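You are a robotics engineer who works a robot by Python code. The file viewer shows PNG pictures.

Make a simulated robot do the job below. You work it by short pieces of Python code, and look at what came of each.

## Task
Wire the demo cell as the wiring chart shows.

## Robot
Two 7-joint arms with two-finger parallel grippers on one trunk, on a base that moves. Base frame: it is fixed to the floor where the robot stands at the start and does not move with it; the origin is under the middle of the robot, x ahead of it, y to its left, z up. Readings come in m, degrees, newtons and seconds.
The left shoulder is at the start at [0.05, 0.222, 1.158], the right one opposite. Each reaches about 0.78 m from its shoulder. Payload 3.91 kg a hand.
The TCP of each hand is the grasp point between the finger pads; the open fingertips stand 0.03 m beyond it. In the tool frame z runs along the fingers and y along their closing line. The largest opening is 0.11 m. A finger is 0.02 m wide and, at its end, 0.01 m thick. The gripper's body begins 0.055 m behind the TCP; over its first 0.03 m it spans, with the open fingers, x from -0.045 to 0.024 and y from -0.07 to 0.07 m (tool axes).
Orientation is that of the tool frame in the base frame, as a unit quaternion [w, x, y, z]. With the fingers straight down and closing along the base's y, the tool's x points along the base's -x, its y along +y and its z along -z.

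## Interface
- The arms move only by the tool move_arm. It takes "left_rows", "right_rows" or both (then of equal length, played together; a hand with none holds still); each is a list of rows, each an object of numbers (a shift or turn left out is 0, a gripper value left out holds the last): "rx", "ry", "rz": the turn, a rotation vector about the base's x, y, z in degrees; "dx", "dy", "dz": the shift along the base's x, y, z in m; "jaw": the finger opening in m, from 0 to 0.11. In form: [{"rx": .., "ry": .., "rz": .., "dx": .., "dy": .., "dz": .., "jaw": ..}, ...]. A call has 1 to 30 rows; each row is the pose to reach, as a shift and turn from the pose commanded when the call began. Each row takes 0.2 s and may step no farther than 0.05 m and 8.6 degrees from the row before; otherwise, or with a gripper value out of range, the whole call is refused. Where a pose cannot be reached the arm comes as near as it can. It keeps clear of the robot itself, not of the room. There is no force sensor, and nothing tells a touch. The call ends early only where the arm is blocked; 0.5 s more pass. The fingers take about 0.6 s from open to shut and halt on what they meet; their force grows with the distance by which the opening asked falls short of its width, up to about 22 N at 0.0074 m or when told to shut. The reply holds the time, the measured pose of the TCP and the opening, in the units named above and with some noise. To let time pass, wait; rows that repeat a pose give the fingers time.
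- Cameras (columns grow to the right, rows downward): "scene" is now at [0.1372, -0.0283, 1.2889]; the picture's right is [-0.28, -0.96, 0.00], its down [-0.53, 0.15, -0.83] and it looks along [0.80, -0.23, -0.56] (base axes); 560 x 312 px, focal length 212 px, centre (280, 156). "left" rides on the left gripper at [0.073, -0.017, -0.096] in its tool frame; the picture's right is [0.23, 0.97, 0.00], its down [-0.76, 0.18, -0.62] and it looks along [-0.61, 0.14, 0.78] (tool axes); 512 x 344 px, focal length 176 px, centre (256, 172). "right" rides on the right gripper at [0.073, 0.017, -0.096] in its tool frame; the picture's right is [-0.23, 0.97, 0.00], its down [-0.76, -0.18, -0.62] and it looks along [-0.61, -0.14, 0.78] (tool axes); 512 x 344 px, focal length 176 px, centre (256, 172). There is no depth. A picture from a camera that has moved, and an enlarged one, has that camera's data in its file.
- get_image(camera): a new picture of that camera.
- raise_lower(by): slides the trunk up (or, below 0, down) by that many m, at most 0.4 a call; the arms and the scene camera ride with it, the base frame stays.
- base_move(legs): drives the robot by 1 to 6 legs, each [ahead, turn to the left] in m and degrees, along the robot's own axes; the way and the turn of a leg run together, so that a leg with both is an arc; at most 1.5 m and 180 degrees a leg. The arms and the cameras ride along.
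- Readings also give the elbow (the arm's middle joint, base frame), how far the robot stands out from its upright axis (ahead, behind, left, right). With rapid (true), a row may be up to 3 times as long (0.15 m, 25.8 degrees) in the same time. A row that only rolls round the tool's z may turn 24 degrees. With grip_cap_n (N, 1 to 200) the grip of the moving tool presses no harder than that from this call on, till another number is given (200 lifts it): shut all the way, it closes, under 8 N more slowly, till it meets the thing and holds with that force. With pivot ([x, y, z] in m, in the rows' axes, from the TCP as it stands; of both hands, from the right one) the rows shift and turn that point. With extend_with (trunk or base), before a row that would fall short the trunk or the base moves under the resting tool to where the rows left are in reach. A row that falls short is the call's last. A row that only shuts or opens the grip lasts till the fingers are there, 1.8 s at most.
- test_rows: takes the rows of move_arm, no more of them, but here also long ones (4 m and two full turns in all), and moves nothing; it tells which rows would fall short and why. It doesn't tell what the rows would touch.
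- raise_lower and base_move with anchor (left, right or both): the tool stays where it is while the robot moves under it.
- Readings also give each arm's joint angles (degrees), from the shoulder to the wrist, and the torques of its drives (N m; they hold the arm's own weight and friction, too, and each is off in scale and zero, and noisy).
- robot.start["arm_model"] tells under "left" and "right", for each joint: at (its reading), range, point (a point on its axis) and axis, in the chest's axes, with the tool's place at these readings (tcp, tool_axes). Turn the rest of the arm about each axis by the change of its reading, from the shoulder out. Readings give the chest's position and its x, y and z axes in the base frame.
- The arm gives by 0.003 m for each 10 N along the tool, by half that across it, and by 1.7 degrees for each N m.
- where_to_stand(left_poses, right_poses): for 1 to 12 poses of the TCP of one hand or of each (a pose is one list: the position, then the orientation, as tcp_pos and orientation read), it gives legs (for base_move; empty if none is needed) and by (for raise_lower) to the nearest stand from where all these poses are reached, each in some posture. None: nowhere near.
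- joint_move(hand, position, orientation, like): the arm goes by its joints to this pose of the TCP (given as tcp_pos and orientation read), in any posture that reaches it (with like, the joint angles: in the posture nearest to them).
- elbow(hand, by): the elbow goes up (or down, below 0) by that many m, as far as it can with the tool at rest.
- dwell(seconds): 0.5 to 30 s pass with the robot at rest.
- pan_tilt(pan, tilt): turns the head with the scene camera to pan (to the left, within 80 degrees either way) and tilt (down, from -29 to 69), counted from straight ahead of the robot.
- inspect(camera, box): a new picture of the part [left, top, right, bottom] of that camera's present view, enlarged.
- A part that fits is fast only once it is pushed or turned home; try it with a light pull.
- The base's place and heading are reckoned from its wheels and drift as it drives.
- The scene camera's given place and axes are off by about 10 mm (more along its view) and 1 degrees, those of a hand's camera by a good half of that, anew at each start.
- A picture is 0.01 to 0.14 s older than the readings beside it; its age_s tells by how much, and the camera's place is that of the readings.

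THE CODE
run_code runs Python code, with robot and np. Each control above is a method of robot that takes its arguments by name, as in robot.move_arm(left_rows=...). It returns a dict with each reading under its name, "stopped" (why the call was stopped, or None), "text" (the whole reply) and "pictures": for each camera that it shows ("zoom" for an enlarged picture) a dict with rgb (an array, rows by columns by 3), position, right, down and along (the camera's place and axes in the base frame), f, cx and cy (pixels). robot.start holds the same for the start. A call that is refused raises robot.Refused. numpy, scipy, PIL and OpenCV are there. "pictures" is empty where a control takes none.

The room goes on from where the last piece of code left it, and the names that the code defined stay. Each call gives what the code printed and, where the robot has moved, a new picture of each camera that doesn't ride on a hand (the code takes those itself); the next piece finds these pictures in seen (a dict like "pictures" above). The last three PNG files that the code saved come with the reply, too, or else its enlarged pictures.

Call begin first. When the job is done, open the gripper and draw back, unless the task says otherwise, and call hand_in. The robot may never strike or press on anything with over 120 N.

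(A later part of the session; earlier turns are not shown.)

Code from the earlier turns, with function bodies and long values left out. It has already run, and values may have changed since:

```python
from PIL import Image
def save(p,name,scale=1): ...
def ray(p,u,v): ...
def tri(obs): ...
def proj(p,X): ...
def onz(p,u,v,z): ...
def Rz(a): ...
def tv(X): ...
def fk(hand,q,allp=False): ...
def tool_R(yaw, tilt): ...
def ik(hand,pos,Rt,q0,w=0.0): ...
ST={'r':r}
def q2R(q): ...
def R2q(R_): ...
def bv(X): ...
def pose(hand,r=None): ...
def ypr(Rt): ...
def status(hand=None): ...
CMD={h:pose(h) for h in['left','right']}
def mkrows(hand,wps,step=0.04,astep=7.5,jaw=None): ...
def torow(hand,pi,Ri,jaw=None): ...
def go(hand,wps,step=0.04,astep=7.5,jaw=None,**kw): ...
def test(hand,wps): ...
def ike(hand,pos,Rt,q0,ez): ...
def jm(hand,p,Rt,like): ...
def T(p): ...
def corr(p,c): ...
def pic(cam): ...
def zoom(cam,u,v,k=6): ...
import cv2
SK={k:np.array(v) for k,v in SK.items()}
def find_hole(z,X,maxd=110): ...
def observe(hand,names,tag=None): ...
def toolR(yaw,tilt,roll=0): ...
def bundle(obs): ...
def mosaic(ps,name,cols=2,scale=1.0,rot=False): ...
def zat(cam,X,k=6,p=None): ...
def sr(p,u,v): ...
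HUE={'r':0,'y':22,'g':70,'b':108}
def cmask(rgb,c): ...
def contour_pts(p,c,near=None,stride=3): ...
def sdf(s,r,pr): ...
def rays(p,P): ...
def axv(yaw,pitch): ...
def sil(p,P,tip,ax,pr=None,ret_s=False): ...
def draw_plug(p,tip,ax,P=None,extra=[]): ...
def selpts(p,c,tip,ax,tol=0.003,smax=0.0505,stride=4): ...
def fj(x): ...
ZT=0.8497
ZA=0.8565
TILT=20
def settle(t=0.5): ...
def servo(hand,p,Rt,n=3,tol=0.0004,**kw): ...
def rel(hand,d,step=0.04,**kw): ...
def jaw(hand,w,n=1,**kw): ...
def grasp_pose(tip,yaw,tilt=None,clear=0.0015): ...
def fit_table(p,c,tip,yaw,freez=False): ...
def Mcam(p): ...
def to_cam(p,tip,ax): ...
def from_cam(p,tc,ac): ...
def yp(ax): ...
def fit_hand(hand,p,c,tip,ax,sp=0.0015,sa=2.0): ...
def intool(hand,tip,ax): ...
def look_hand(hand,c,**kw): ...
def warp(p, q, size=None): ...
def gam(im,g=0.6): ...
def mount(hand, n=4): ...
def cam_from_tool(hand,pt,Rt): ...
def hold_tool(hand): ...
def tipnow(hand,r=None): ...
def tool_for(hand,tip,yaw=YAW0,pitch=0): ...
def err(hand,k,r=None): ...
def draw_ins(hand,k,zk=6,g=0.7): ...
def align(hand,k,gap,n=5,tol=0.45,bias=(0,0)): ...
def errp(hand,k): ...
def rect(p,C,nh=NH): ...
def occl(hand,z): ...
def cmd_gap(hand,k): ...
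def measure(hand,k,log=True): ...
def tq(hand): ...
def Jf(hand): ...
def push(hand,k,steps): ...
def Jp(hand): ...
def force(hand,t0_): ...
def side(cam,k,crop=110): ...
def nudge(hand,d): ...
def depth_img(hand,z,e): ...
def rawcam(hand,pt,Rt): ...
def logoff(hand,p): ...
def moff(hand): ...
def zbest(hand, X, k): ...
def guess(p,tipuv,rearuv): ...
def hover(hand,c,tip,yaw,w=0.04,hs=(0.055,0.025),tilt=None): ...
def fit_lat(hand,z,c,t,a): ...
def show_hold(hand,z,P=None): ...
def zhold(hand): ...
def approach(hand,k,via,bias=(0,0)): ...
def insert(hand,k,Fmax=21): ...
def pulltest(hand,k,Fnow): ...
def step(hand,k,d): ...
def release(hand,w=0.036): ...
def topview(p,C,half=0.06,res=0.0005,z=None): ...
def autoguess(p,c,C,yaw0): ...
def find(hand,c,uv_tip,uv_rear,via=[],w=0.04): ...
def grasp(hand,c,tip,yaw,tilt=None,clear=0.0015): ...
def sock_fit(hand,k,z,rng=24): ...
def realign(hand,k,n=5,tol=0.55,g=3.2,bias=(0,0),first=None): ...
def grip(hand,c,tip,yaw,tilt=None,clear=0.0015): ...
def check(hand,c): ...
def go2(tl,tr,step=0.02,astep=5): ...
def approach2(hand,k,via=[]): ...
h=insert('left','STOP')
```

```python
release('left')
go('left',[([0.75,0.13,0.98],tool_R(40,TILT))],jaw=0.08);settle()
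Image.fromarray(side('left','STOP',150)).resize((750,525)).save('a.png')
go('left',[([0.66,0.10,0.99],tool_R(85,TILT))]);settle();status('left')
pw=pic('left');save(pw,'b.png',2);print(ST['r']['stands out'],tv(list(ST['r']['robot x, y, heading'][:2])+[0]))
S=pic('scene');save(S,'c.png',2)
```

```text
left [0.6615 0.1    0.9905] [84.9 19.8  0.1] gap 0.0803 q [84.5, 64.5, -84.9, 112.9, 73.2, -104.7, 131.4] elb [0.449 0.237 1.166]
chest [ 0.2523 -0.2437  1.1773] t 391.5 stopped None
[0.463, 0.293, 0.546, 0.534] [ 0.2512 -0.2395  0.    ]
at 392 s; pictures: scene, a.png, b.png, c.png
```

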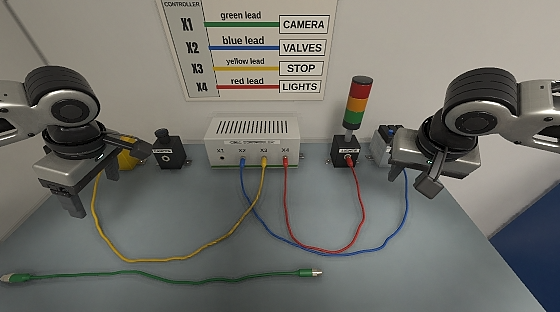

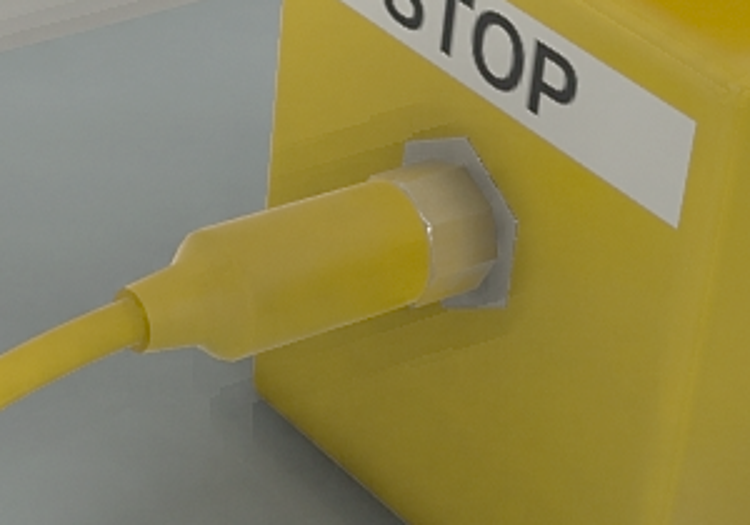

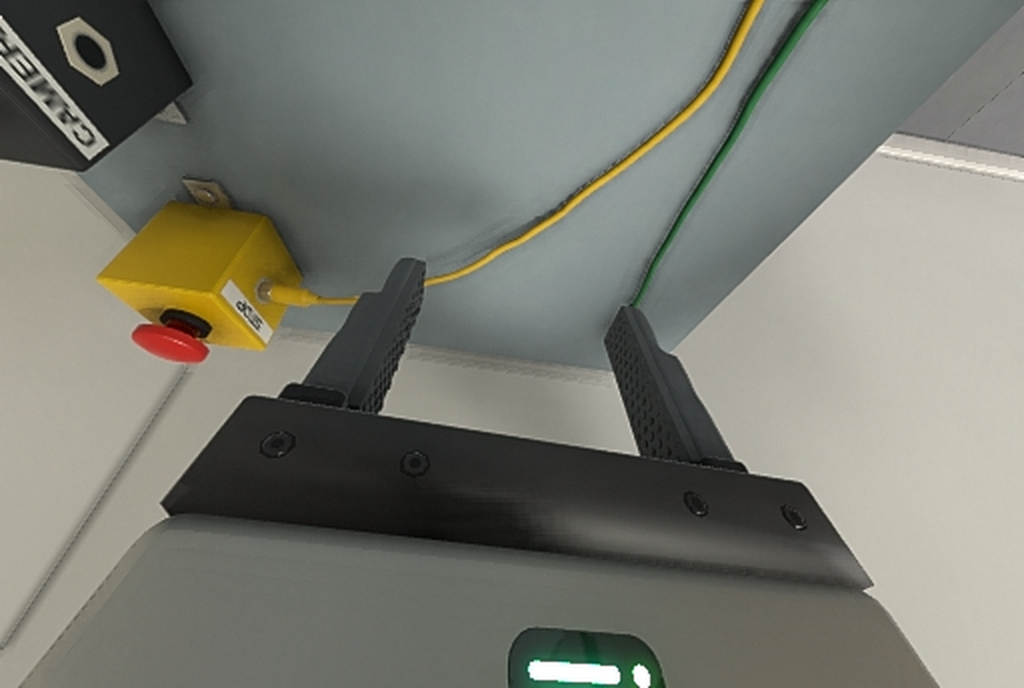

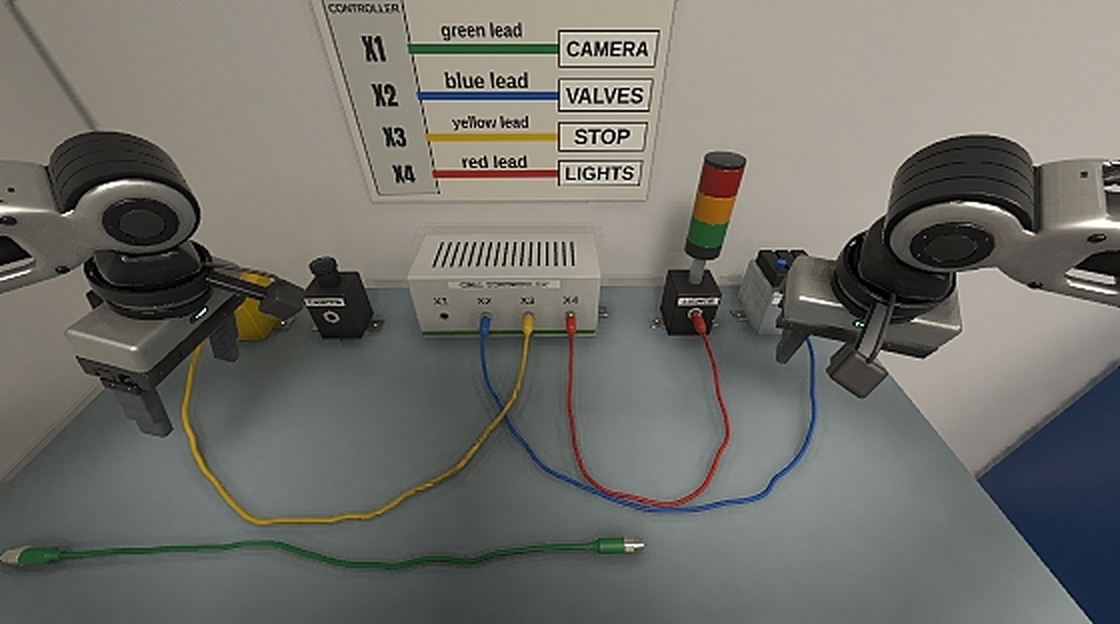

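```python
print('table edge',onz(pw,420/2,345/2,ZT),onz(pw,600/2,370/2,ZT),onz(pw,300/2,328/2,ZT))
print('skirting floor',onz(pw,897/2,133/2,0),onz(pw,1020/2,155/2,0))
for zz in(0.08,0.1): print('skirting top',onz(pw,880/2,152/2,zz),onz(pw,1020/2,181/2,zz))
print('green L',guess(S,(0.5,278),(32,277)),'green R',guess(S,(322,273),(295,273)))
CH=tv(ST['r']['chest position'])
for ez in(1.08,1.16,1.25): print(ike('left',np.array([0.553,0.235,0.883]),tool_R(90,20),np.array(ST['r']['left_joint angles']),ez))
```

```text
table edge [0.7493 0.3526 0.8497] [0.5351 0.3495 0.8497] [0.8849 0.3538 0.8497]
skirting floor [-0.3181  0.3451  0.    ] [-0.675  0.337  0.   ]
skirting top [-0.2492  0.3648  0.08  ] [-0.657   0.3657  0.08  ]
skirting top [-0.2303  0.3572  0.1   ] [-0.6297  0.3581  0.1   ]
green L (array([0.551 , 0.2873, 0.8565]), np.float64(91.54140654138246)) green R (array([ 0.5579, -0.3271,  0.8565]), np.float64(-90.18649337368058))
(array([ 121.4533,   94.1112, -144.    ,  117.9893,   59.0287,  -81.0889,  121.414 ]), np.float64(0.0010609426206462616), array([0.3025, 0.2762, 1.1584]))
(array([ 114.144 ,   93.5118, -137.1959,  117.9867,   59.4132,  -80.4097,  121.8265]), np.float64(1.5021581086352536e-05), array([0.304 , 0.2764, 1.1619]))
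(array([-23.3113, 107.8855, -13.3876, 117.9844,  68.3512, -61.2807, 131.6849]), np.float64(1.7341581615741516e-05), array([0.3546, 0.2632, 1.2496]))
at 392 s; pictures: none, as the robot has not moved
```

```python
def leftout(): return round(ST['r']['stands out'][2]+tv(list(ST['r']['robot x, y, heading'][:2])+[0])[1],3)
ST['r']=robot.elbow(hand='left',by=0.12);status('left');print('out',leftout(),ST['r']['text'][:200])
tip,yaw=np.array([0.549,0.279,ZA]),91
gp,Rg=grasp_pose(tip,yaw);p0=CMD['left'][0].copy()
for f in(0.3,0.55,0.8,1.0):
    go('left',[(p0+(gp+[0,0,0.075]-p0)*f,Rg)],jaw=0.04,step=0.02);print(f,leftout(),tv(ST['r']['left_elbow']).round(3),ST['r']['left_joint angles'])
    if leftout()>0.33: break
```

```text
left [0.6616 0.1001 0.9905] [84.9 19.8 -0.1] gap 0.0803 q [84.7, 64.5, -86.2, 112.9, 72.8, -103.5, 131.7] elb [0.449 0.236 1.171]
chest [ 0.2521 -0.2446  1.1821] t 393.1 stopped None
out 0.306 time: 393.1
left_tcp_pos: [0.6669, -0.0548, 0.9905]
left_orientation: [0.14, -0.576, 0.799, 0.1]
left_finger_gap: 0.0803
left_joint angles: [84.7, 64.5, -86.2, 112.9, 72.8, -103.5, 131.7]
left_joint t
0.3 0.326 [0.4   0.258 1.169] [82.2, 74.3, -86.1, 117.0, 71.9, -101.5, 132.6]
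0.55 0.337 [0.361 0.269 1.173] [80.3, 83.0, -86.3, 120.1, 70.3, -97.9, 127.7]
at 395 s; pictures: scene
```

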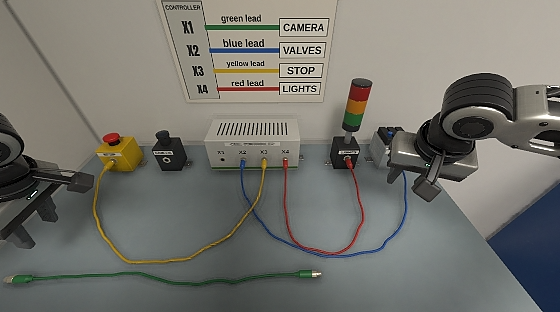

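```python
go('left',[(p0+(gp+[0,0,0.075]-p0)*0.4,Rg)],step=0.02)
ST['r']=robot.elbow(hand='left',by=-0.1);status('left');print('out',leftout());print(ST['r']['text'][-300:])
```

```text
left [0.6161 0.1571 0.9772] [90.9 19.8  0. ] gap 0.0402 q [34.6, 68.9, -30.9, 118.3, 60.3, -114.7, 123.9] elb [0.385 0.254 1.093]
chest [ 0.2521 -0.2447  1.1818] t 397.8 stopped None
out 0.328
3, -0.8056, 1.1845]
trunk travel left (down, up): [-0.425, 0.058]
robot x, y, heading: [0.1893, -0.2909, -13.4]
stands out: [0.458, 0.293, 0.568, 0.534]
chest position: [0.1891, -0.2961, 1.1818]
chest axes: [[0.9727, -0.2319, 0.0], [0.2319, 0.9727, 0.0], [0.0, 0.0, 1.0]]
head pan, tilt: [-0.1, 40.0]
at 398 s; pictures: scene
```

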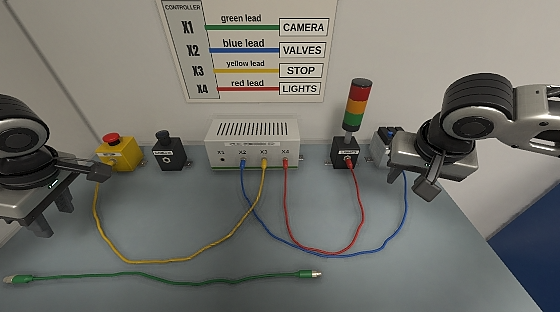

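```python
ST['r']=robot.elbow(hand='left',by=0.06)
go('right',[([0.62,-0.70,1.03],tool_R(-20,TILT))])
go('left',[([0.66,0.03,0.99],tool_R(40,TILT)),([0.63,-0.15,0.99],tool_R(-40,TILT))],step=0.03,astep=6);status()
tip,yaw,im=find('left','g',(322,273),(295,273))
tip,yaw,ims=hover('left','g',tip,yaw,w=0.036);mosaic([im]+ims,'a.png',cols=3)
gp,Rg=grasp_pose(tip,yaw);test('left',[(gp,Rg),(gp+[0,-0.14,0.03],Rg)])
```

```text
left [ 0.6296 -0.1511  0.9904] [-40.   19.8   0.3] gap 0.0402 q [73.0, 43.7, -75.1, 128.4, 68.7, -85.1, 42.0] elb [0.524 0.171 1.119]
right [ 0.6196 -0.6991  1.0296] [-19.8  20.    0.1] gap 0.0397 q [90.7, 97.2, -85.6, 118.9, 79.2, -79.5, 42.3] elb [ 0.284 -0.766  1.184]
chest [ 0.2522 -0.2441  1.1831] t 405.7 stopped None
scene guess [ 0.5605 -0.328   0.8565] -90
auto [ 0.5576 -0.3335  0.8565] -89
fit [ 0.5575 -0.3283  0.8565] -89.1 0.25
fit [ 0.5586 -0.3253  0.8565] -89.2 0.28 58 off [-1.  -1.  -1.5]
fit [ 0.5583 -0.3266  0.8565] -88.9 0.26 56 off [-1.5 -0.8 -0.1]
left [ 0.558  -0.2861  0.9108] [-89.1  19.8   0.2] gap 0.0361 q [67.4, 21.2, -88.0, 117.8, 65.9, -74.4, 6.7] elb [0.568 0.066 1.074]
chest [ 0.2521 -0.244   1.1832] t 410.8 stopped None
every row is in reach
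at 411 s; pictures: scene, a.png
```

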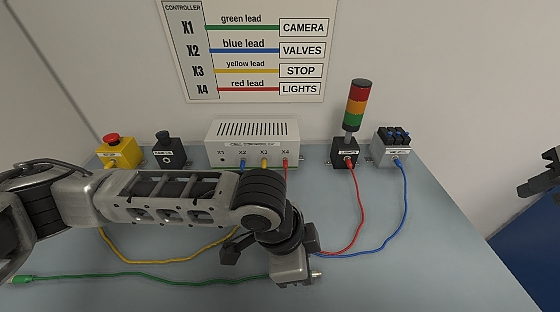

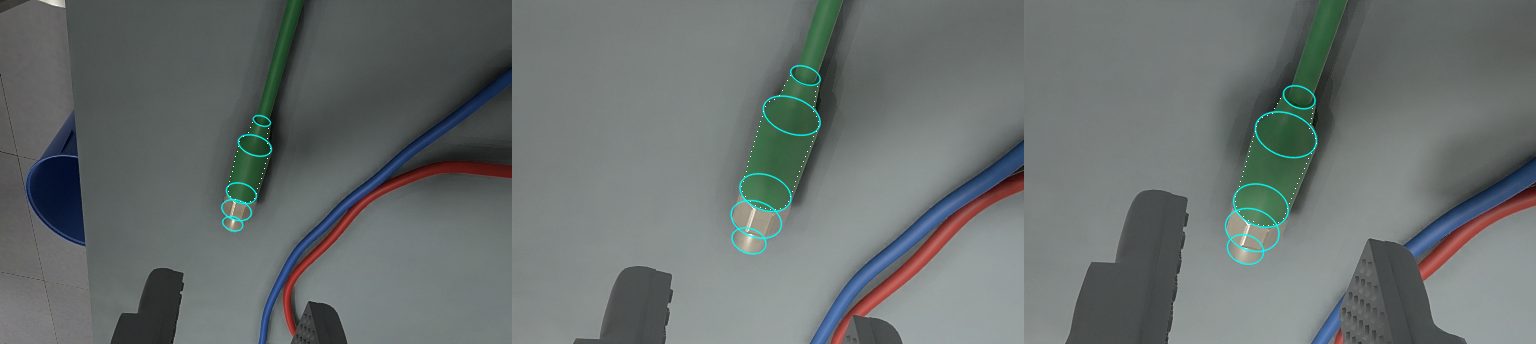

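```python
def cmask(rgb,c):
    im=cv2.GaussianBlur(rgb,(0,0),0.8);hsv=cv2.cvtColor(im,cv2.COLOR_RGB2HSV).astype(int)
    dh=np.abs((hsv[...,0]-HUE[c]+90)%180-90)
    smin={'r':105,'y':135,'g':62,'b':115}[c]
    m=(dh<(10 if c in'ry' else 16))&(hsv[...,1]>smin)&(hsv[...,2]>18)
    return cv2.morphologyEx(m.astype(np.uint8),cv2.MORPH_OPEN,np.ones((3,3),np.uint8))
z=zbest('left',tip-0.028*axv(yaw,0),4);tip,yaw,e,P=fit_table(z,'g',tip,yaw);print(tip,yaw,e)
ims=grasp('left','g',tip,yaw);mosaic(ims,'a.png',cols=3)
rel('left',[0,-0.13,0.0],step=0.012);settle();status('left')
```

```text
[ 0.5581 -0.3267  0.8565] -89.08400551055308 0.2060355527356801
fit [ 0.5578 -0.3283  0.8565] -89.2 0.25 free z [ 0.5571 -0.3254  0.8588]
tool [-27.3  -0.8  36.8] [-0.9398  0.0012  0.3418]
gap 0.0128
lat/up shift [0.49 0.42] 125
left [ 0.5592 -0.2887  0.9231] [-89.1  19.8   0.2] gap 0.0128 q [68.3, 20.9, -86.5, 118.5, 67.5, -76.0, 7.1] elb [0.567 0.063 1.077]
chest [ 0.2522 -0.244   1.1832] t 416.9 stopped None
left [ 0.5576 -0.4184  0.9223] [-89.1  19.8   0.2] gap 0.0128 q [68.5, -4.7, -86.9, 94.8, 65.7, -76.7, 8.9] elb [ 0.576 -0.068  1.077]
chest [ 0.2522 -0.244   1.1832] t 420.1 stopped None
at 420 s; pictures: scene, a.png
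```

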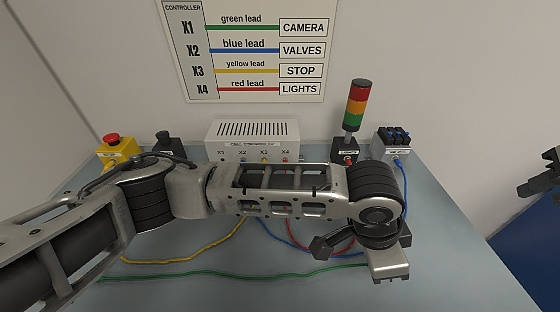

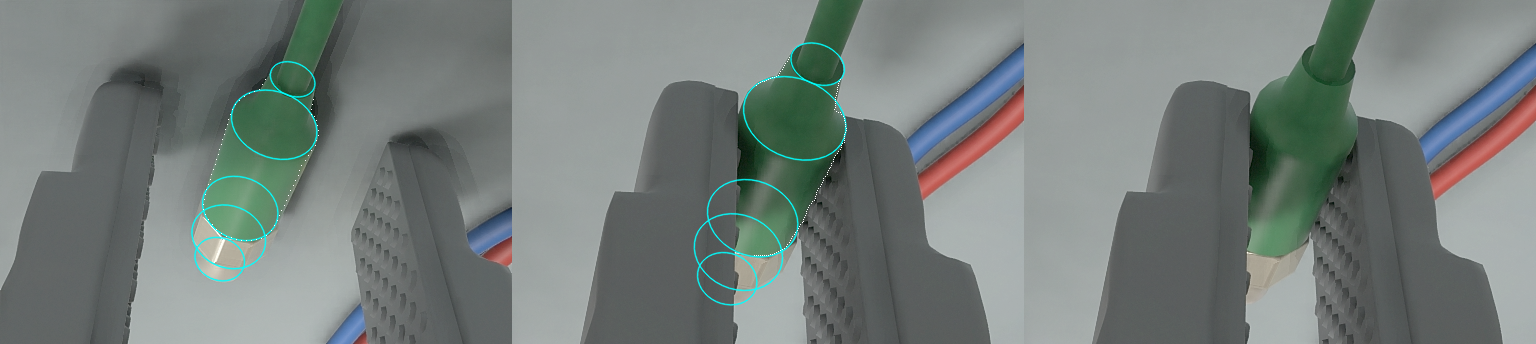

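```python
e=approach2('left','X1',via=[([0.63,-0.37,1.0],tool_R(-72,TILT)),([0.73,-0.24,1.02],tool_R(-45,TILT)),([0.76,-0.10,0.98],tool_R(-10,TILT))]);status('left')
```

```text
e [-8.4 -1.8 -1. ] gaps pic/tcp/cmd -7.7 -9.1 -9.0 ang [-0.3 -0.2]
  e [-3.1 -0.2 -1.4] gaps pic/tcp/cmd -3.6 -2.2 -3.8 ang [-0.3 -0.2]
  e [-3.8 -0.3  0.7] gaps pic/tcp/cmd -5.1 -4.6 -3.9 ang [-0.3 -0.2]
  e [-3.4  0.   0.1] gaps pic/tcp/cmd -4.9 -2.8 -3.4 ang [-0.3 -0.2]
left [ 0.81   -0.0847  0.9209] [ 0.5 19.8 -0.1] gap 0.0128 q [68.5, 33.5, -74.0, 86.5, 56.6, -79.9, 51.8] elb [0.547 0.123 1.093]
chest [ 0.2529 -0.2446  1.182 ] t 433.7 stopped None
at 434 s; pictures: scene, b.png, c.png
```

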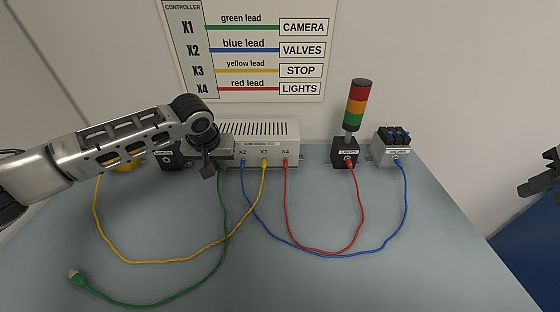

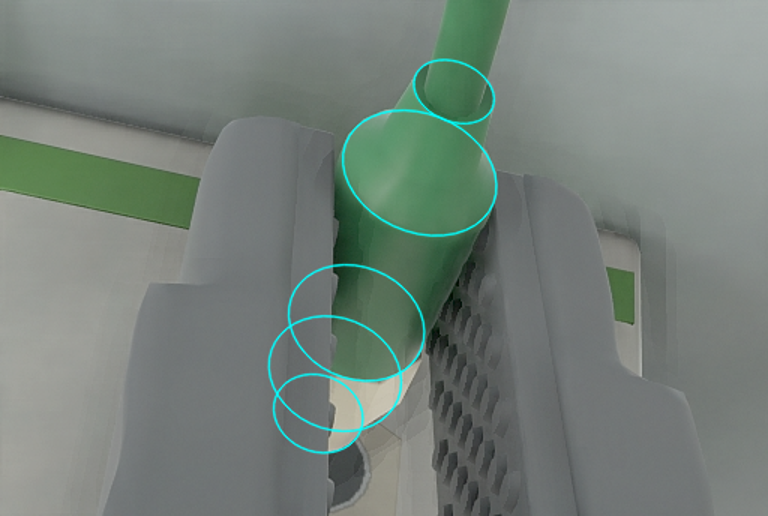

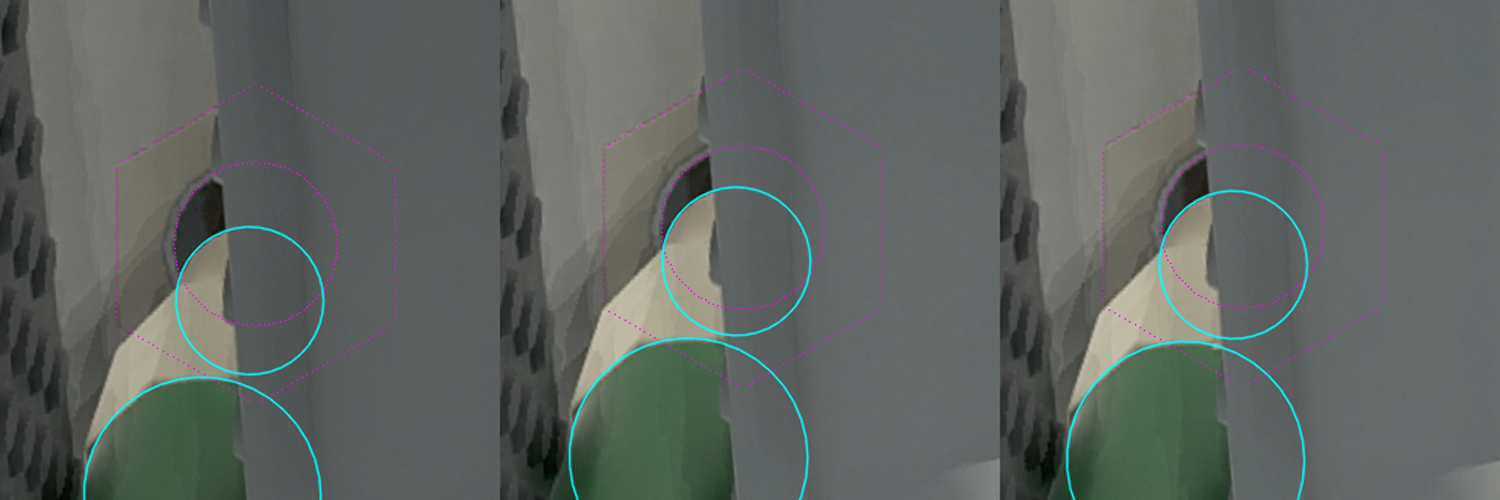

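```python
h=insert('left','X1')
if h[-1][0]>7.5: print(pulltest('left','X1',h[-1][1]))
```

```text
cmd -0.4 e [-0.7  0.5  1. ] ang [-0.3 -0.2] F [-0. -0.  1.]
  cmd 2.6 e [1.8 0.  0.7] ang [-0.3 -0.4] F [3. 1. 2.]
  cmd 5.6 e [4.3 0.3 1.7] ang [-0.1 -0.4] F [ 5. -0.  0.]
  cmd 8.6 e [5.6 1.1 0.9] ang [-0.1 -0.9] F [10. -1.  0.]
  cmd 11.6 e [6.9 0.3 1.3] ang [-0.1 -1. ] F [15. -2. -1.]
  cmd 13.6 e [10.4  0.6  1.1] ang [-0.1 -0.8] F [12. -1. -0.]
  cmd 16.6 e [9.8 0.8 1.2] ang [-0.2 -1.1] F [15. -1. -0.]
  cmd 18.6 e [10.3  0.4  0.7] ang [-0.2 -1.2] F [20. -2. -0.]
  cmd 20.6 e [10.2  0.9 -0.1] ang [-0.2 -1.6] F [25. -2. -2.]
  cmd 10.2 e [10.6 -0.3  1.2] ang [-0.1 -0.2] F [ 0. -0.  1.]
  cmd 8.2 e [9.8 0.8 0. ] ang [-0.2  0.1] F [-5.  0.  2.]
  cmd 10.6 e [10.   0.2  0.2] ang [-0.2 -0.1] F [-1. -0.  1.]
(np.float64(9.760774012004289), array([-4.607 ,  0.3818,  2.0198]))
at 447 s; pictures: scene, a.png, b.png
```

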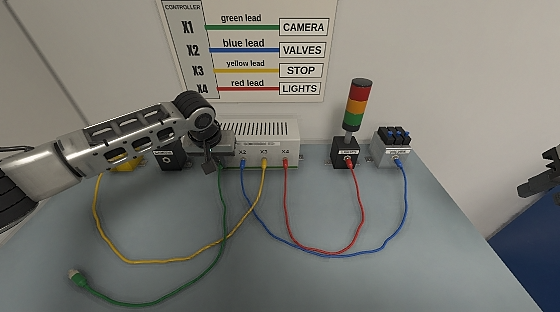

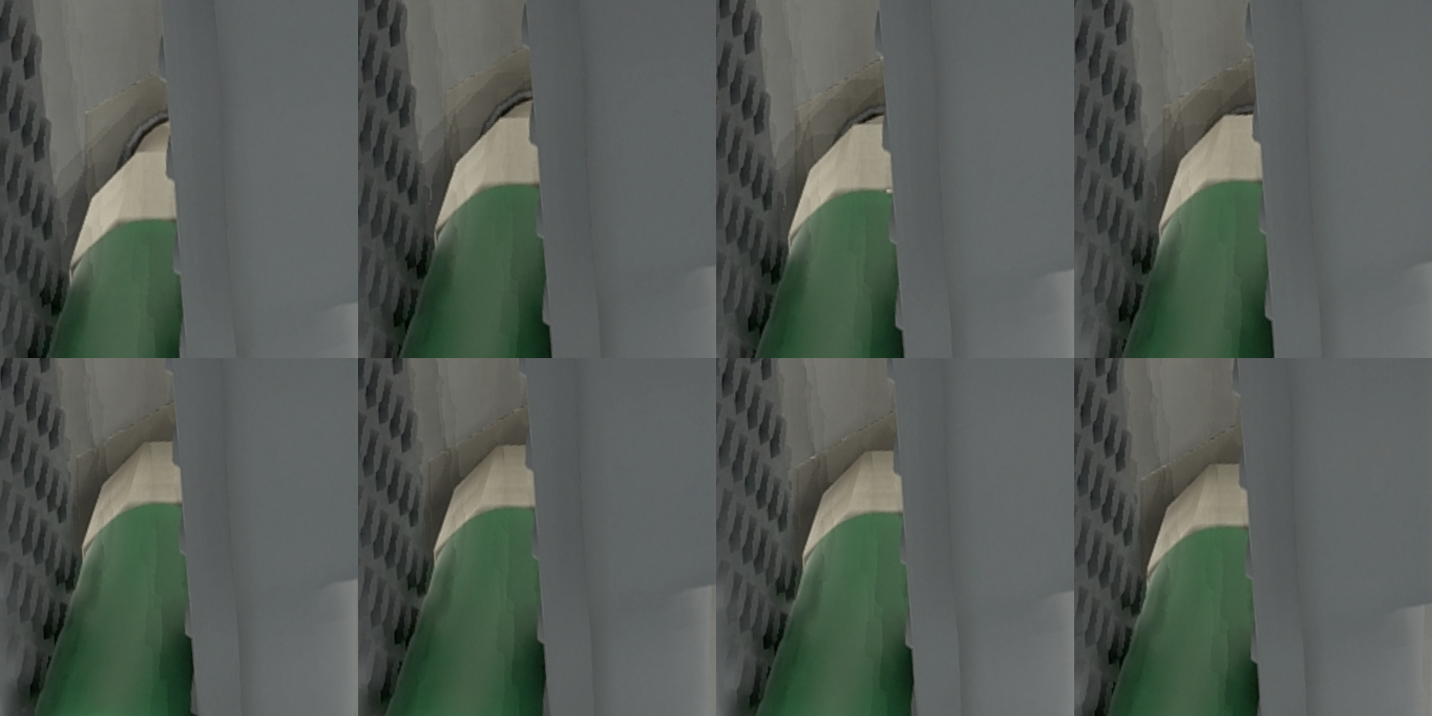

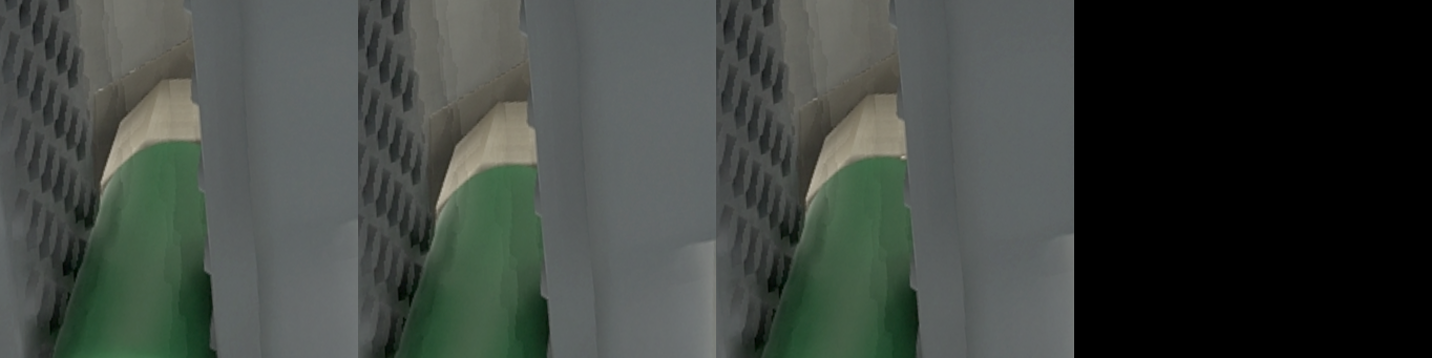

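```python
release('left')
go('left',[([0.76,0.0,0.975],tool_R(-35,TILT))],jaw=0.08);settle()
Image.fromarray(side('left','X1',150)).resize((750,525)).save('b.png')
S=pic('scene');save(zat('scene',[0.55,0.14,0.856],4),'c.png',1.5)
print(guess(S,(71,270),(87,287)))
```

```text
(array([0.5653, 0.1681, 0.8565]), np.float64(60.068308560077966))
at 452 s; pictures: scene, b.png, c.png
```

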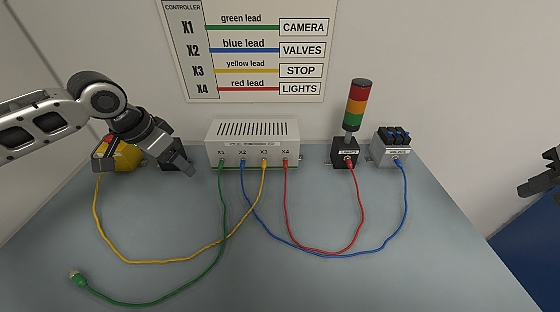

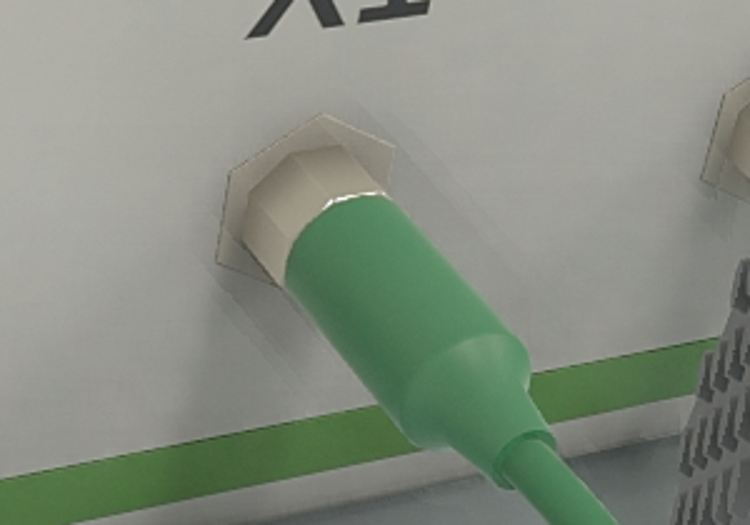

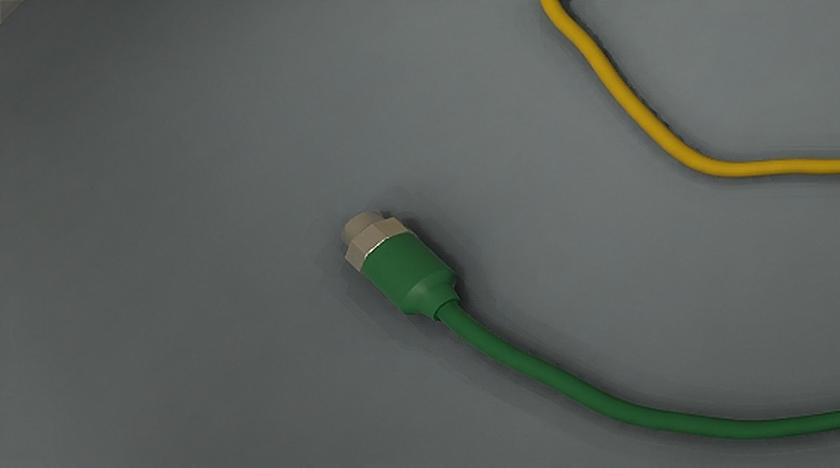

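```python
tip,yaw=np.array([0.562,0.158,ZA]),58
gp,Rg=grasp_pose(tip,yaw)
go('left',[([0.66,0.06,0.98],tool_R(40,TILT))],jaw=0.04,step=0.03,astep=6);p0=CMD['left'][0].copy()
for f in(0.4,0.7,1.0):
    go('left',[(p0+(gp+[0,0,0.07]-p0)*f,Rg)],step=0.015);print(f,leftout(),tv(ST['r']['left_elbow']).round(3),ST['r']['left_joint angles'],tq('left'))
    if leftout()>0.345: break
settle()
C=tip-0.03*axv(yaw,0);z=zat('left',C,2.5);tip,yaw=autoguess(z,'g',C,yaw);print('auto',tip,round(yaw))
tip,yaw,e,P=fit_table(z,'g',tip,yaw);print('fit',tip,round(yaw,1),round(e,2))
Image.fromarray(draw_plug(z,tip,axv(yaw,0),P)).resize((1024,688)).save('a.png')
```

```text
0.4 0.327 [0.399 0.254 1.138] [60.7, 72.6, -65.6, 130.2, 62.7, -100.2, 111.7] [ 7.11  4.17  4.67  1.44 -0.15 -0.34  0.02]
0.7 0.338 [0.36  0.27  1.158] [57.1, 82.0, -66.0, 136.3, 62.3, -94.5, 111.4] [ 5.88  4.76  4.21  1.03 -0.14 -0.33 -0.01]
1.0 0.343 [0.31  0.273 1.183] [53.5, 92.3, -68.0, 141.5, 60.7, -86.7, 110.7] [ 4.43  5.77  3.9   1.28 -0.11 -0.35  0.  ]
auto [0.564  0.1614 0.8565] 62
fit [0.5641 0.1611 0.8565] 61.9 0.26
at 459 s; pictures: scene, a.png
```

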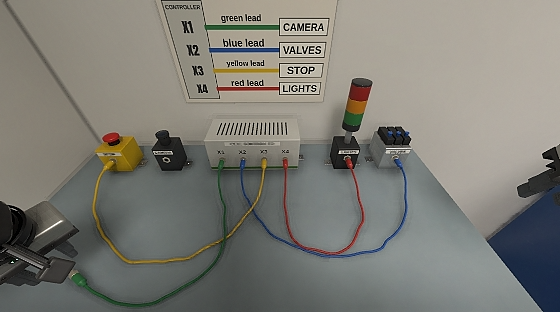

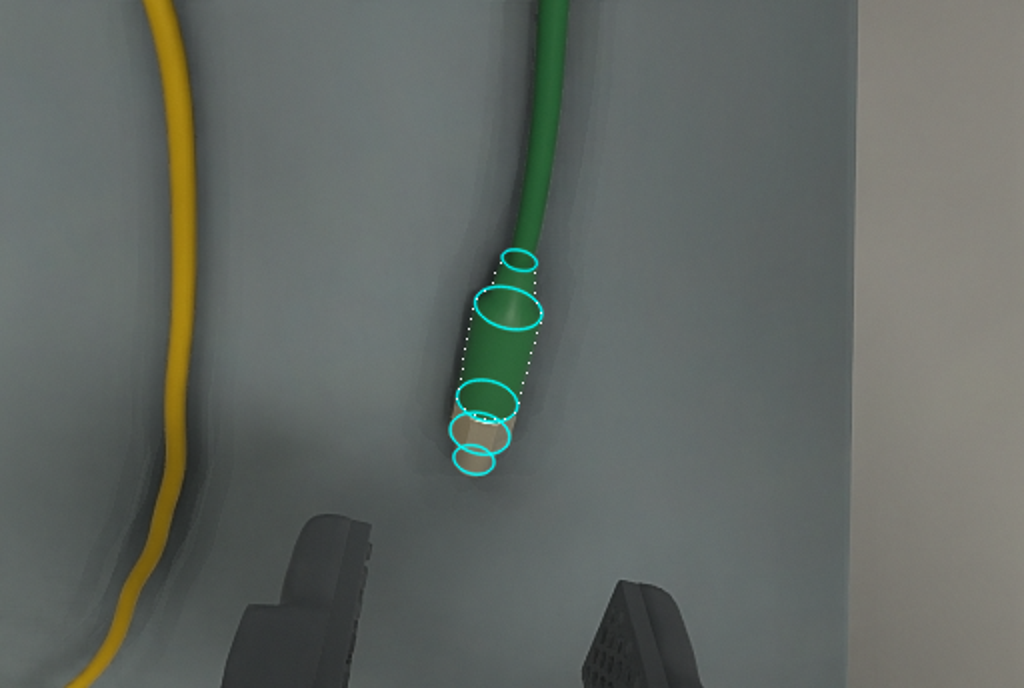

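```python
tip,yaw,ims0=hover('left','g',tip,yaw,hs=(0.045,0.022));print(leftout())
ims=grasp('left','g',tip,yaw);print(leftout());mosaic(ims0+[ims0[0]*0]+ims,'a.png',cols=3)
```

```text
fit [0.5638 0.1615 0.8565] 61.8 0.2 57 off [ 0.5 -0.8 -0.8]
fit [0.5639 0.1611 0.8565] 61.7 0.19 57 off [ 0.6 -0.5 -0.8]
left [0.5453 0.1272 0.9053] [61.8 19.9 -0.1] gap 0.0398 q [47.8, 88.1, -72.6, 137.0, 52.2, -82.9, 117.0] elb [0.329 0.275 1.169]
chest [ 0.2524 -0.2448  1.1817] t 461.4 stopped None
0.342
fit [0.5644 0.1607 0.8565] 61.1 0.19 free z [0.5639 0.1592 0.8578]
tool [-26.6  -1.   36.8] [-0.94   -0.0098  0.3409]
gap 0.0125
pose err [ 0.0003 -0.003   0.0004] time: 466.0
left_tcp_pos: [0.5594, -0.0035, 0.894]
left_orientation: [0.158, -0.405, 0.898, 0.07]
left_finger_gap: 0.0125
left_joint angles: [46.2, 87.1, -73.4, 136.2, 50.0, -81.8, 118.0]
left_joint torques: [5.11, 6.36, 4.27, 2.27, -0.17, -0.33, 0.07]
left_elbow: [0.3867, 0.1918, 1.1643]
right_tcp_
lat/up shift [0.33 0.2 ] 135
left [0.5453 0.1272 0.9233] [61.9 19.8  0. ] gap 0.0125 q [49.1, 89.8, -69.8, 138.7, 55.6, -84.8, 115.8] elb [0.32  0.277 1.174]
chest [ 0.2524 -0.2448  1.1817] t 467.5 stopped None
0.342
at 468 s; pictures: scene, a.png
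```

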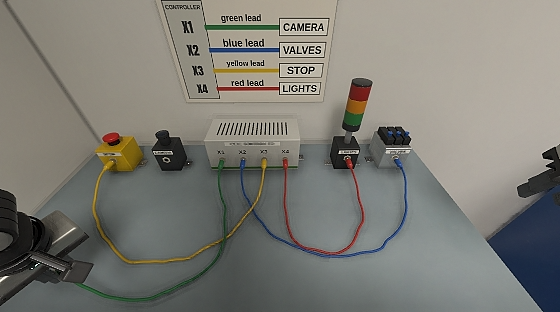

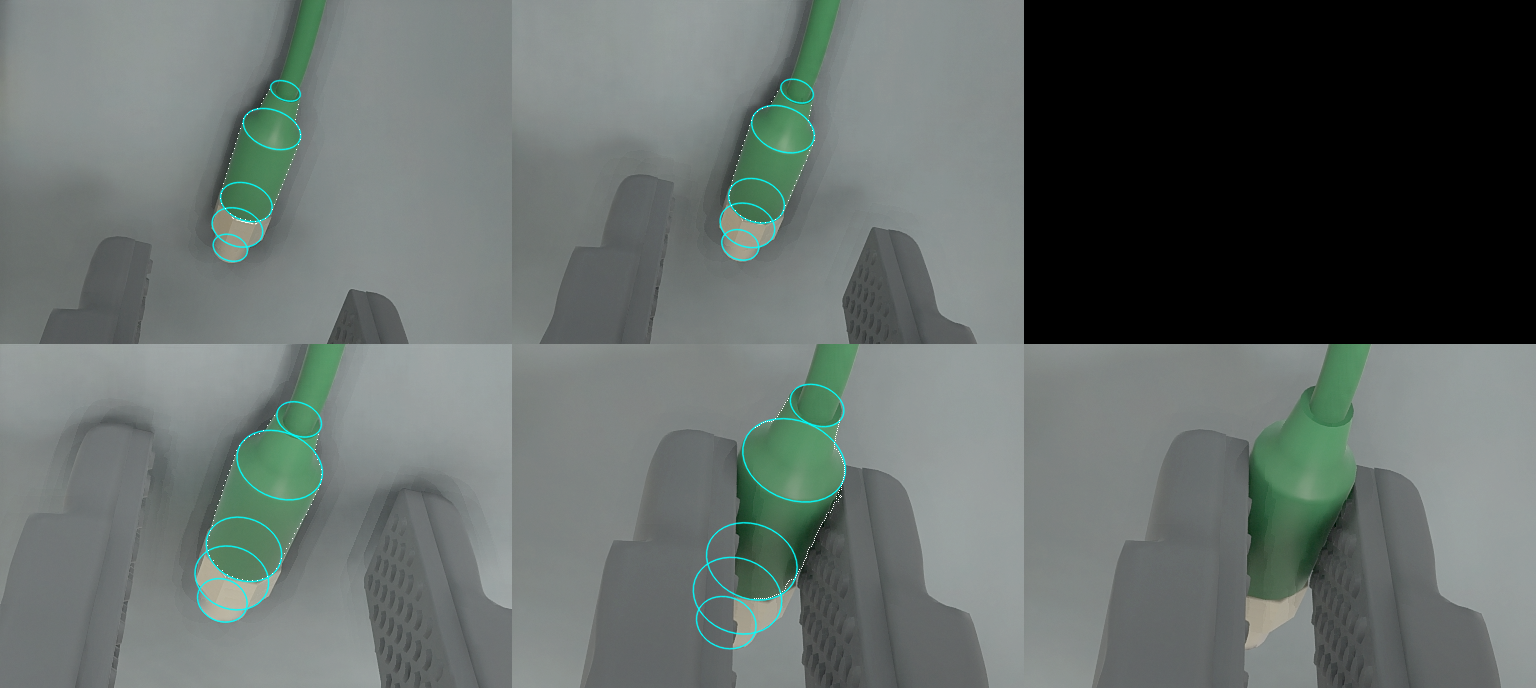

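```python
e=approach2('left','CAM',via=[([0.62,0.10,0.98],tool_R(40,TILT)),([0.72,0.08,0.97],tool_R(10,TILT))]);status('left')
```

```text
e [-8.7 -1.8 -0.4] gaps pic/tcp/cmd -9.4 -7.9 -9.0 ang [ 0.2 -0. ]
  e [-2.7 -0.2 -0.4] gaps pic/tcp/cmd -2.3 -2.2 -3.5 ang [ 0.2 -0. ]
left [0.8082 0.0761 0.9211] [ 0.9 19.9 -0. ] gap 0.0125 q [65.4, 52.7, -69.4, 85.1, 64.9, -72.2, 32.6] elb [0.483 0.203 1.109]
chest [ 0.2533 -0.2434  1.1838] t 474.7 stopped None
at 475 s; pictures: scene, b.png, c.png
```

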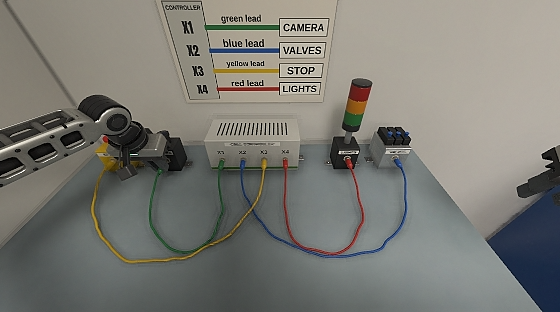

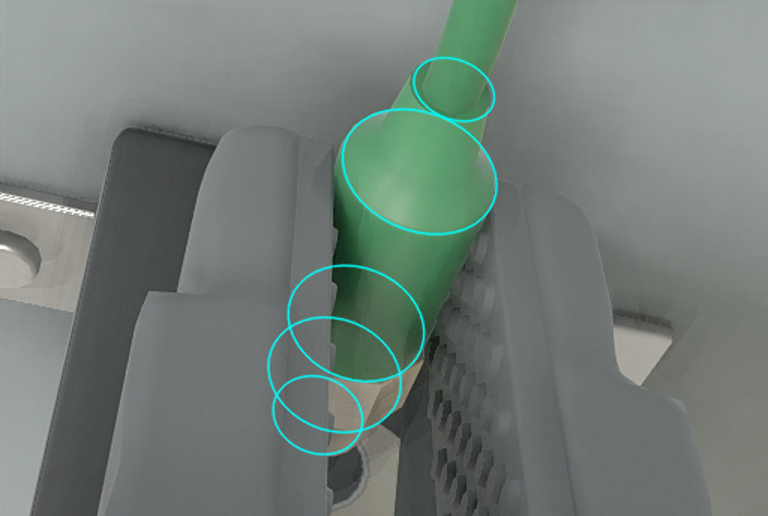

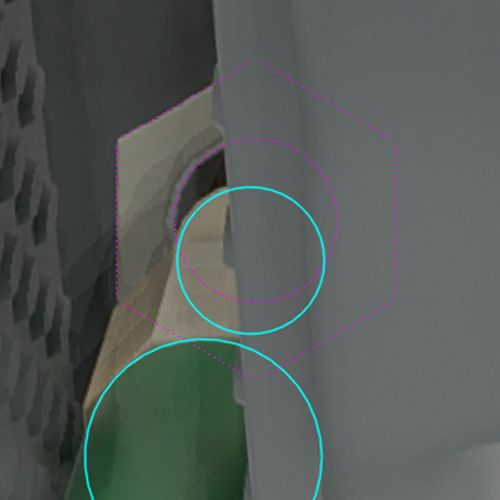

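```python
h=insert('left','CAM')
if h[-1][0]>7.5: print(pulltest('left','CAM',h[-1][1]))
```

```text
cmd -0.5 e [0.6 0.5 0.1] ang [0.1 0.1] F [-0.  0.  0.]
  cmd 2.5 e [2.4 1.3 0.1] ang [ 0.3 -0. ] F [ 2. -2. -1.]
  cmd 5.5 e [3.1 1.4 0.4] ang [ 0.2 -0.2] F [ 4. -2. -1.]
  cmd 8.5 e [4.7 0.3 0.9] ang [ 0.1 -0.3] F [ 9. -0. -2.]
  cmd 11.5 e [7.2 0.5 0.5] ang [ 0.1 -0.7] F [13. -1. -3.]
  cmd 13.5 e [9.1 0.5 0.2] ang [ 0.3 -0.6] F [10. -2. -1.]
  cmd 16.5 e [10.9  1.6  0.5] ang [ 0.3 -0.6] F [13. -2. -2.]
  cmd 18.5 e [11.3  1.2  0.7] ang [ 0.1 -1.1] F [17. -2. -3.]
  cmd 20.5 e [10.9  1.2  0.5] ang [ 0.1 -1.5] F [24. -2. -4.]
  cmd 10.4 e [10.9  1.4  0.7] ang [ 0.4 -0.3] F [-0. -3.  2.]
  cmd 8.4 e [10.   1.3  1.4] ang [ 0.3 -0. ] F [-5. -3.  3.]
  cmd 10.9 e [10.1  0.9  0.7] ang [ 0.4 -0.3] F [ 3. -3.  1.]
(np.float64(10.010901466419728), array([-4.7721, -2.5128,  3.114 ]))
at 488 s; pictures: scene, a.png, b.png
```

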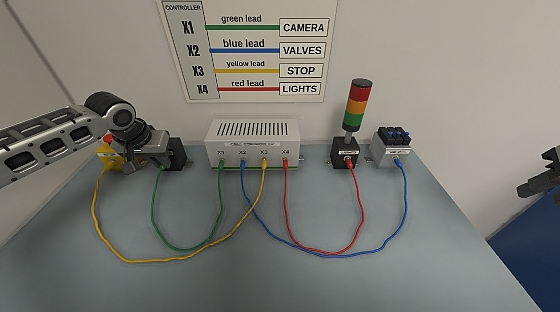

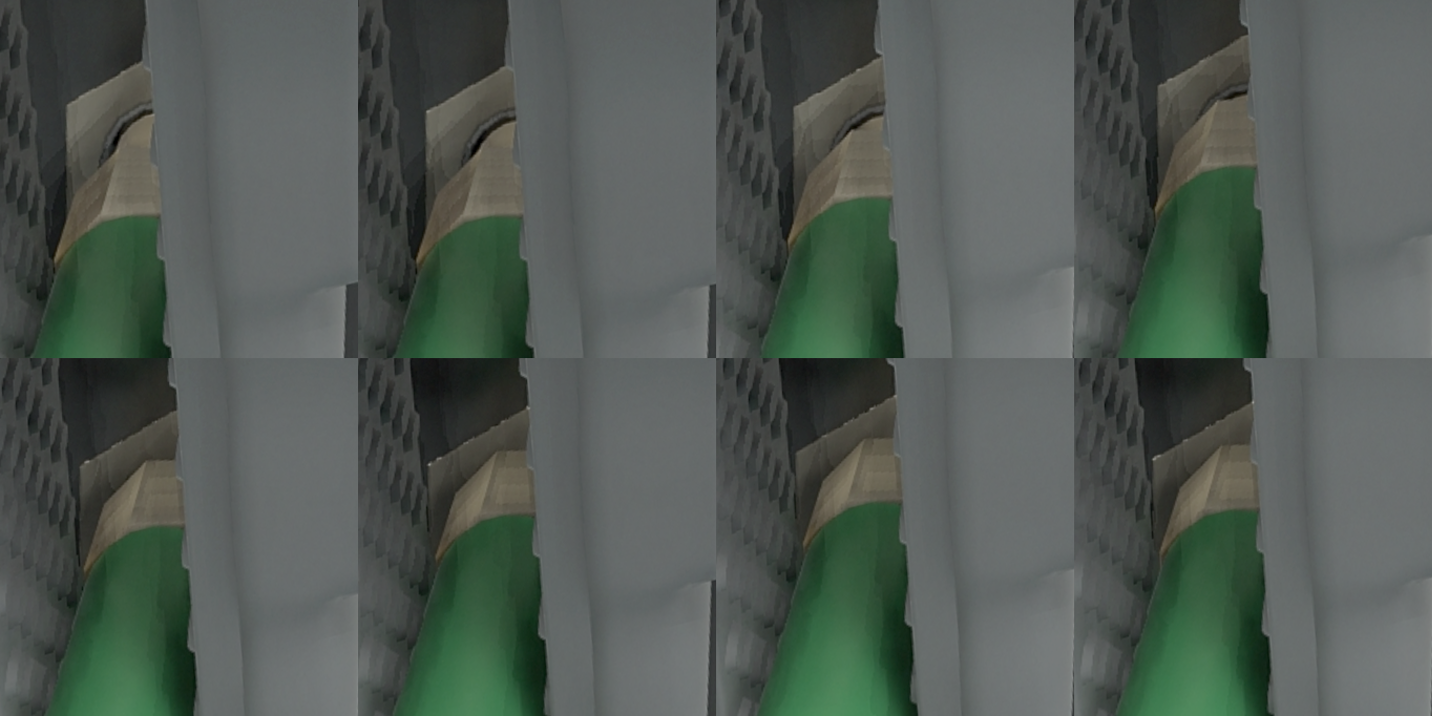

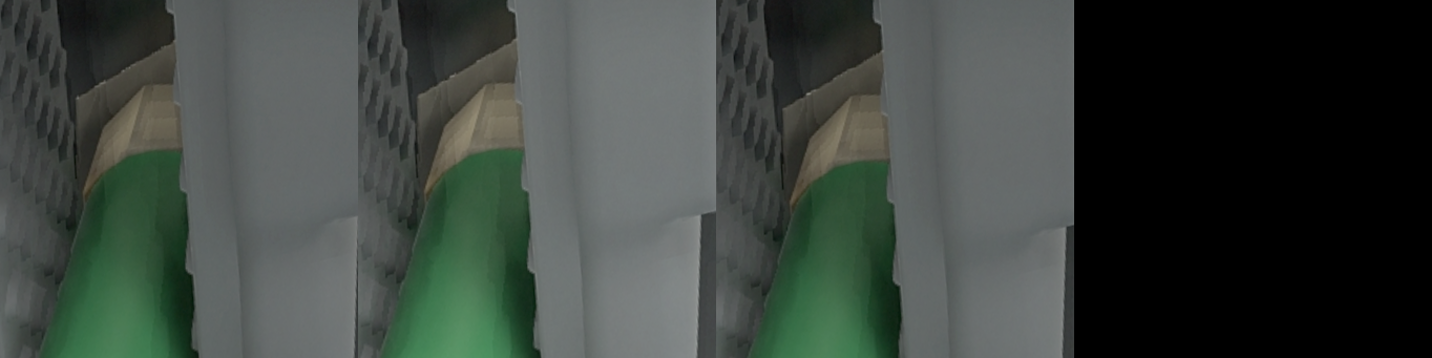

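```python
release('left')
sh={}
def shot(hand,k):
    im=side(hand,k,130).copy();im=cv2.resize(im,None,fx=1.45,fy=1.45,interpolation=cv2.INTER_CUBIC);cv2.putText(im,k,(6,22),cv2.FONT_HERSHEY_SIMPLEX,0.7,(255,0,255),2);sh[k]=im
go('left',[([0.76,0.02,0.99],tool_R(55,TILT))],jaw=0.11,step=0.03,astep=6);settle();shot('left','CAM');shot('left','STOP')
go('left',[([0.74,-0.04,1.0],tool_R(0,TILT)),([0.76,-0.06,0.99],tool_R(-55,TILT))],step=0.03,astep=6);settle()
for k in['X1','X2','X3','X4']: shot('left',k)
go('left',[([0.66,0.0,1.05],tool_R(0,TILT))],step=0.03,astep=6)
go('right',[([0.76,-0.42,0.99],tool_R(-45,TILT))],jaw=0.11,step=0.03,astep=6);settle();shot('right','LIGHT');shot('right','VALVE')
go('right',[([0.62,-0.62,1.06],tool_R(0,TILT))],step=0.03,astep=6);settle()
mosaic([sh[k] for k in['X1','X2','X3','X4','CAM','VALVE','STOP','LIGHT']],'a.png',cols=4);status()
save(pic('scene'),'b.png',2)
```

```text
pose err [-0.0004 -0.0032 -0.0015] time: 502.0
left_tcp_pos: [0.6412, -0.1549, 1.0485]
left_orientation: [0.175, 0.113, 0.978, -0.02]
left_finger_gap: 0.1101
left_joint angles: [73.5, 63.5, -61.6, 127.5, 74.5, -95.2, 59.5]
left_joint torques: [8.54, 2.23, 4.68, 0.6, -0.1, -0.03, -0.06]
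left_elbow: [0.4892, 0.125, 1.1531]
right_tcp_po
left [ 0.6597 -0.0033  1.0487] [-0.1 20.2 -0.1] gap 0.1101 q [77.3, 64.0, -64.8, 127.2, 76.1, -94.4, 59.6] elb [0.448 0.237 1.156]
right [ 0.6199 -0.621   1.0604] [-0.  20.2 -0.1] gap 0.1102 q [86.6, 92.1, -73.8, 126.0, 86.4, -83.6, 34.2] elb [ 0.311 -0.764  1.184]
chest [ 0.2517 -0.2447  1.1795] t 508.3 stopped None
at 508 s; pictures: scene, a.png, b.png
```

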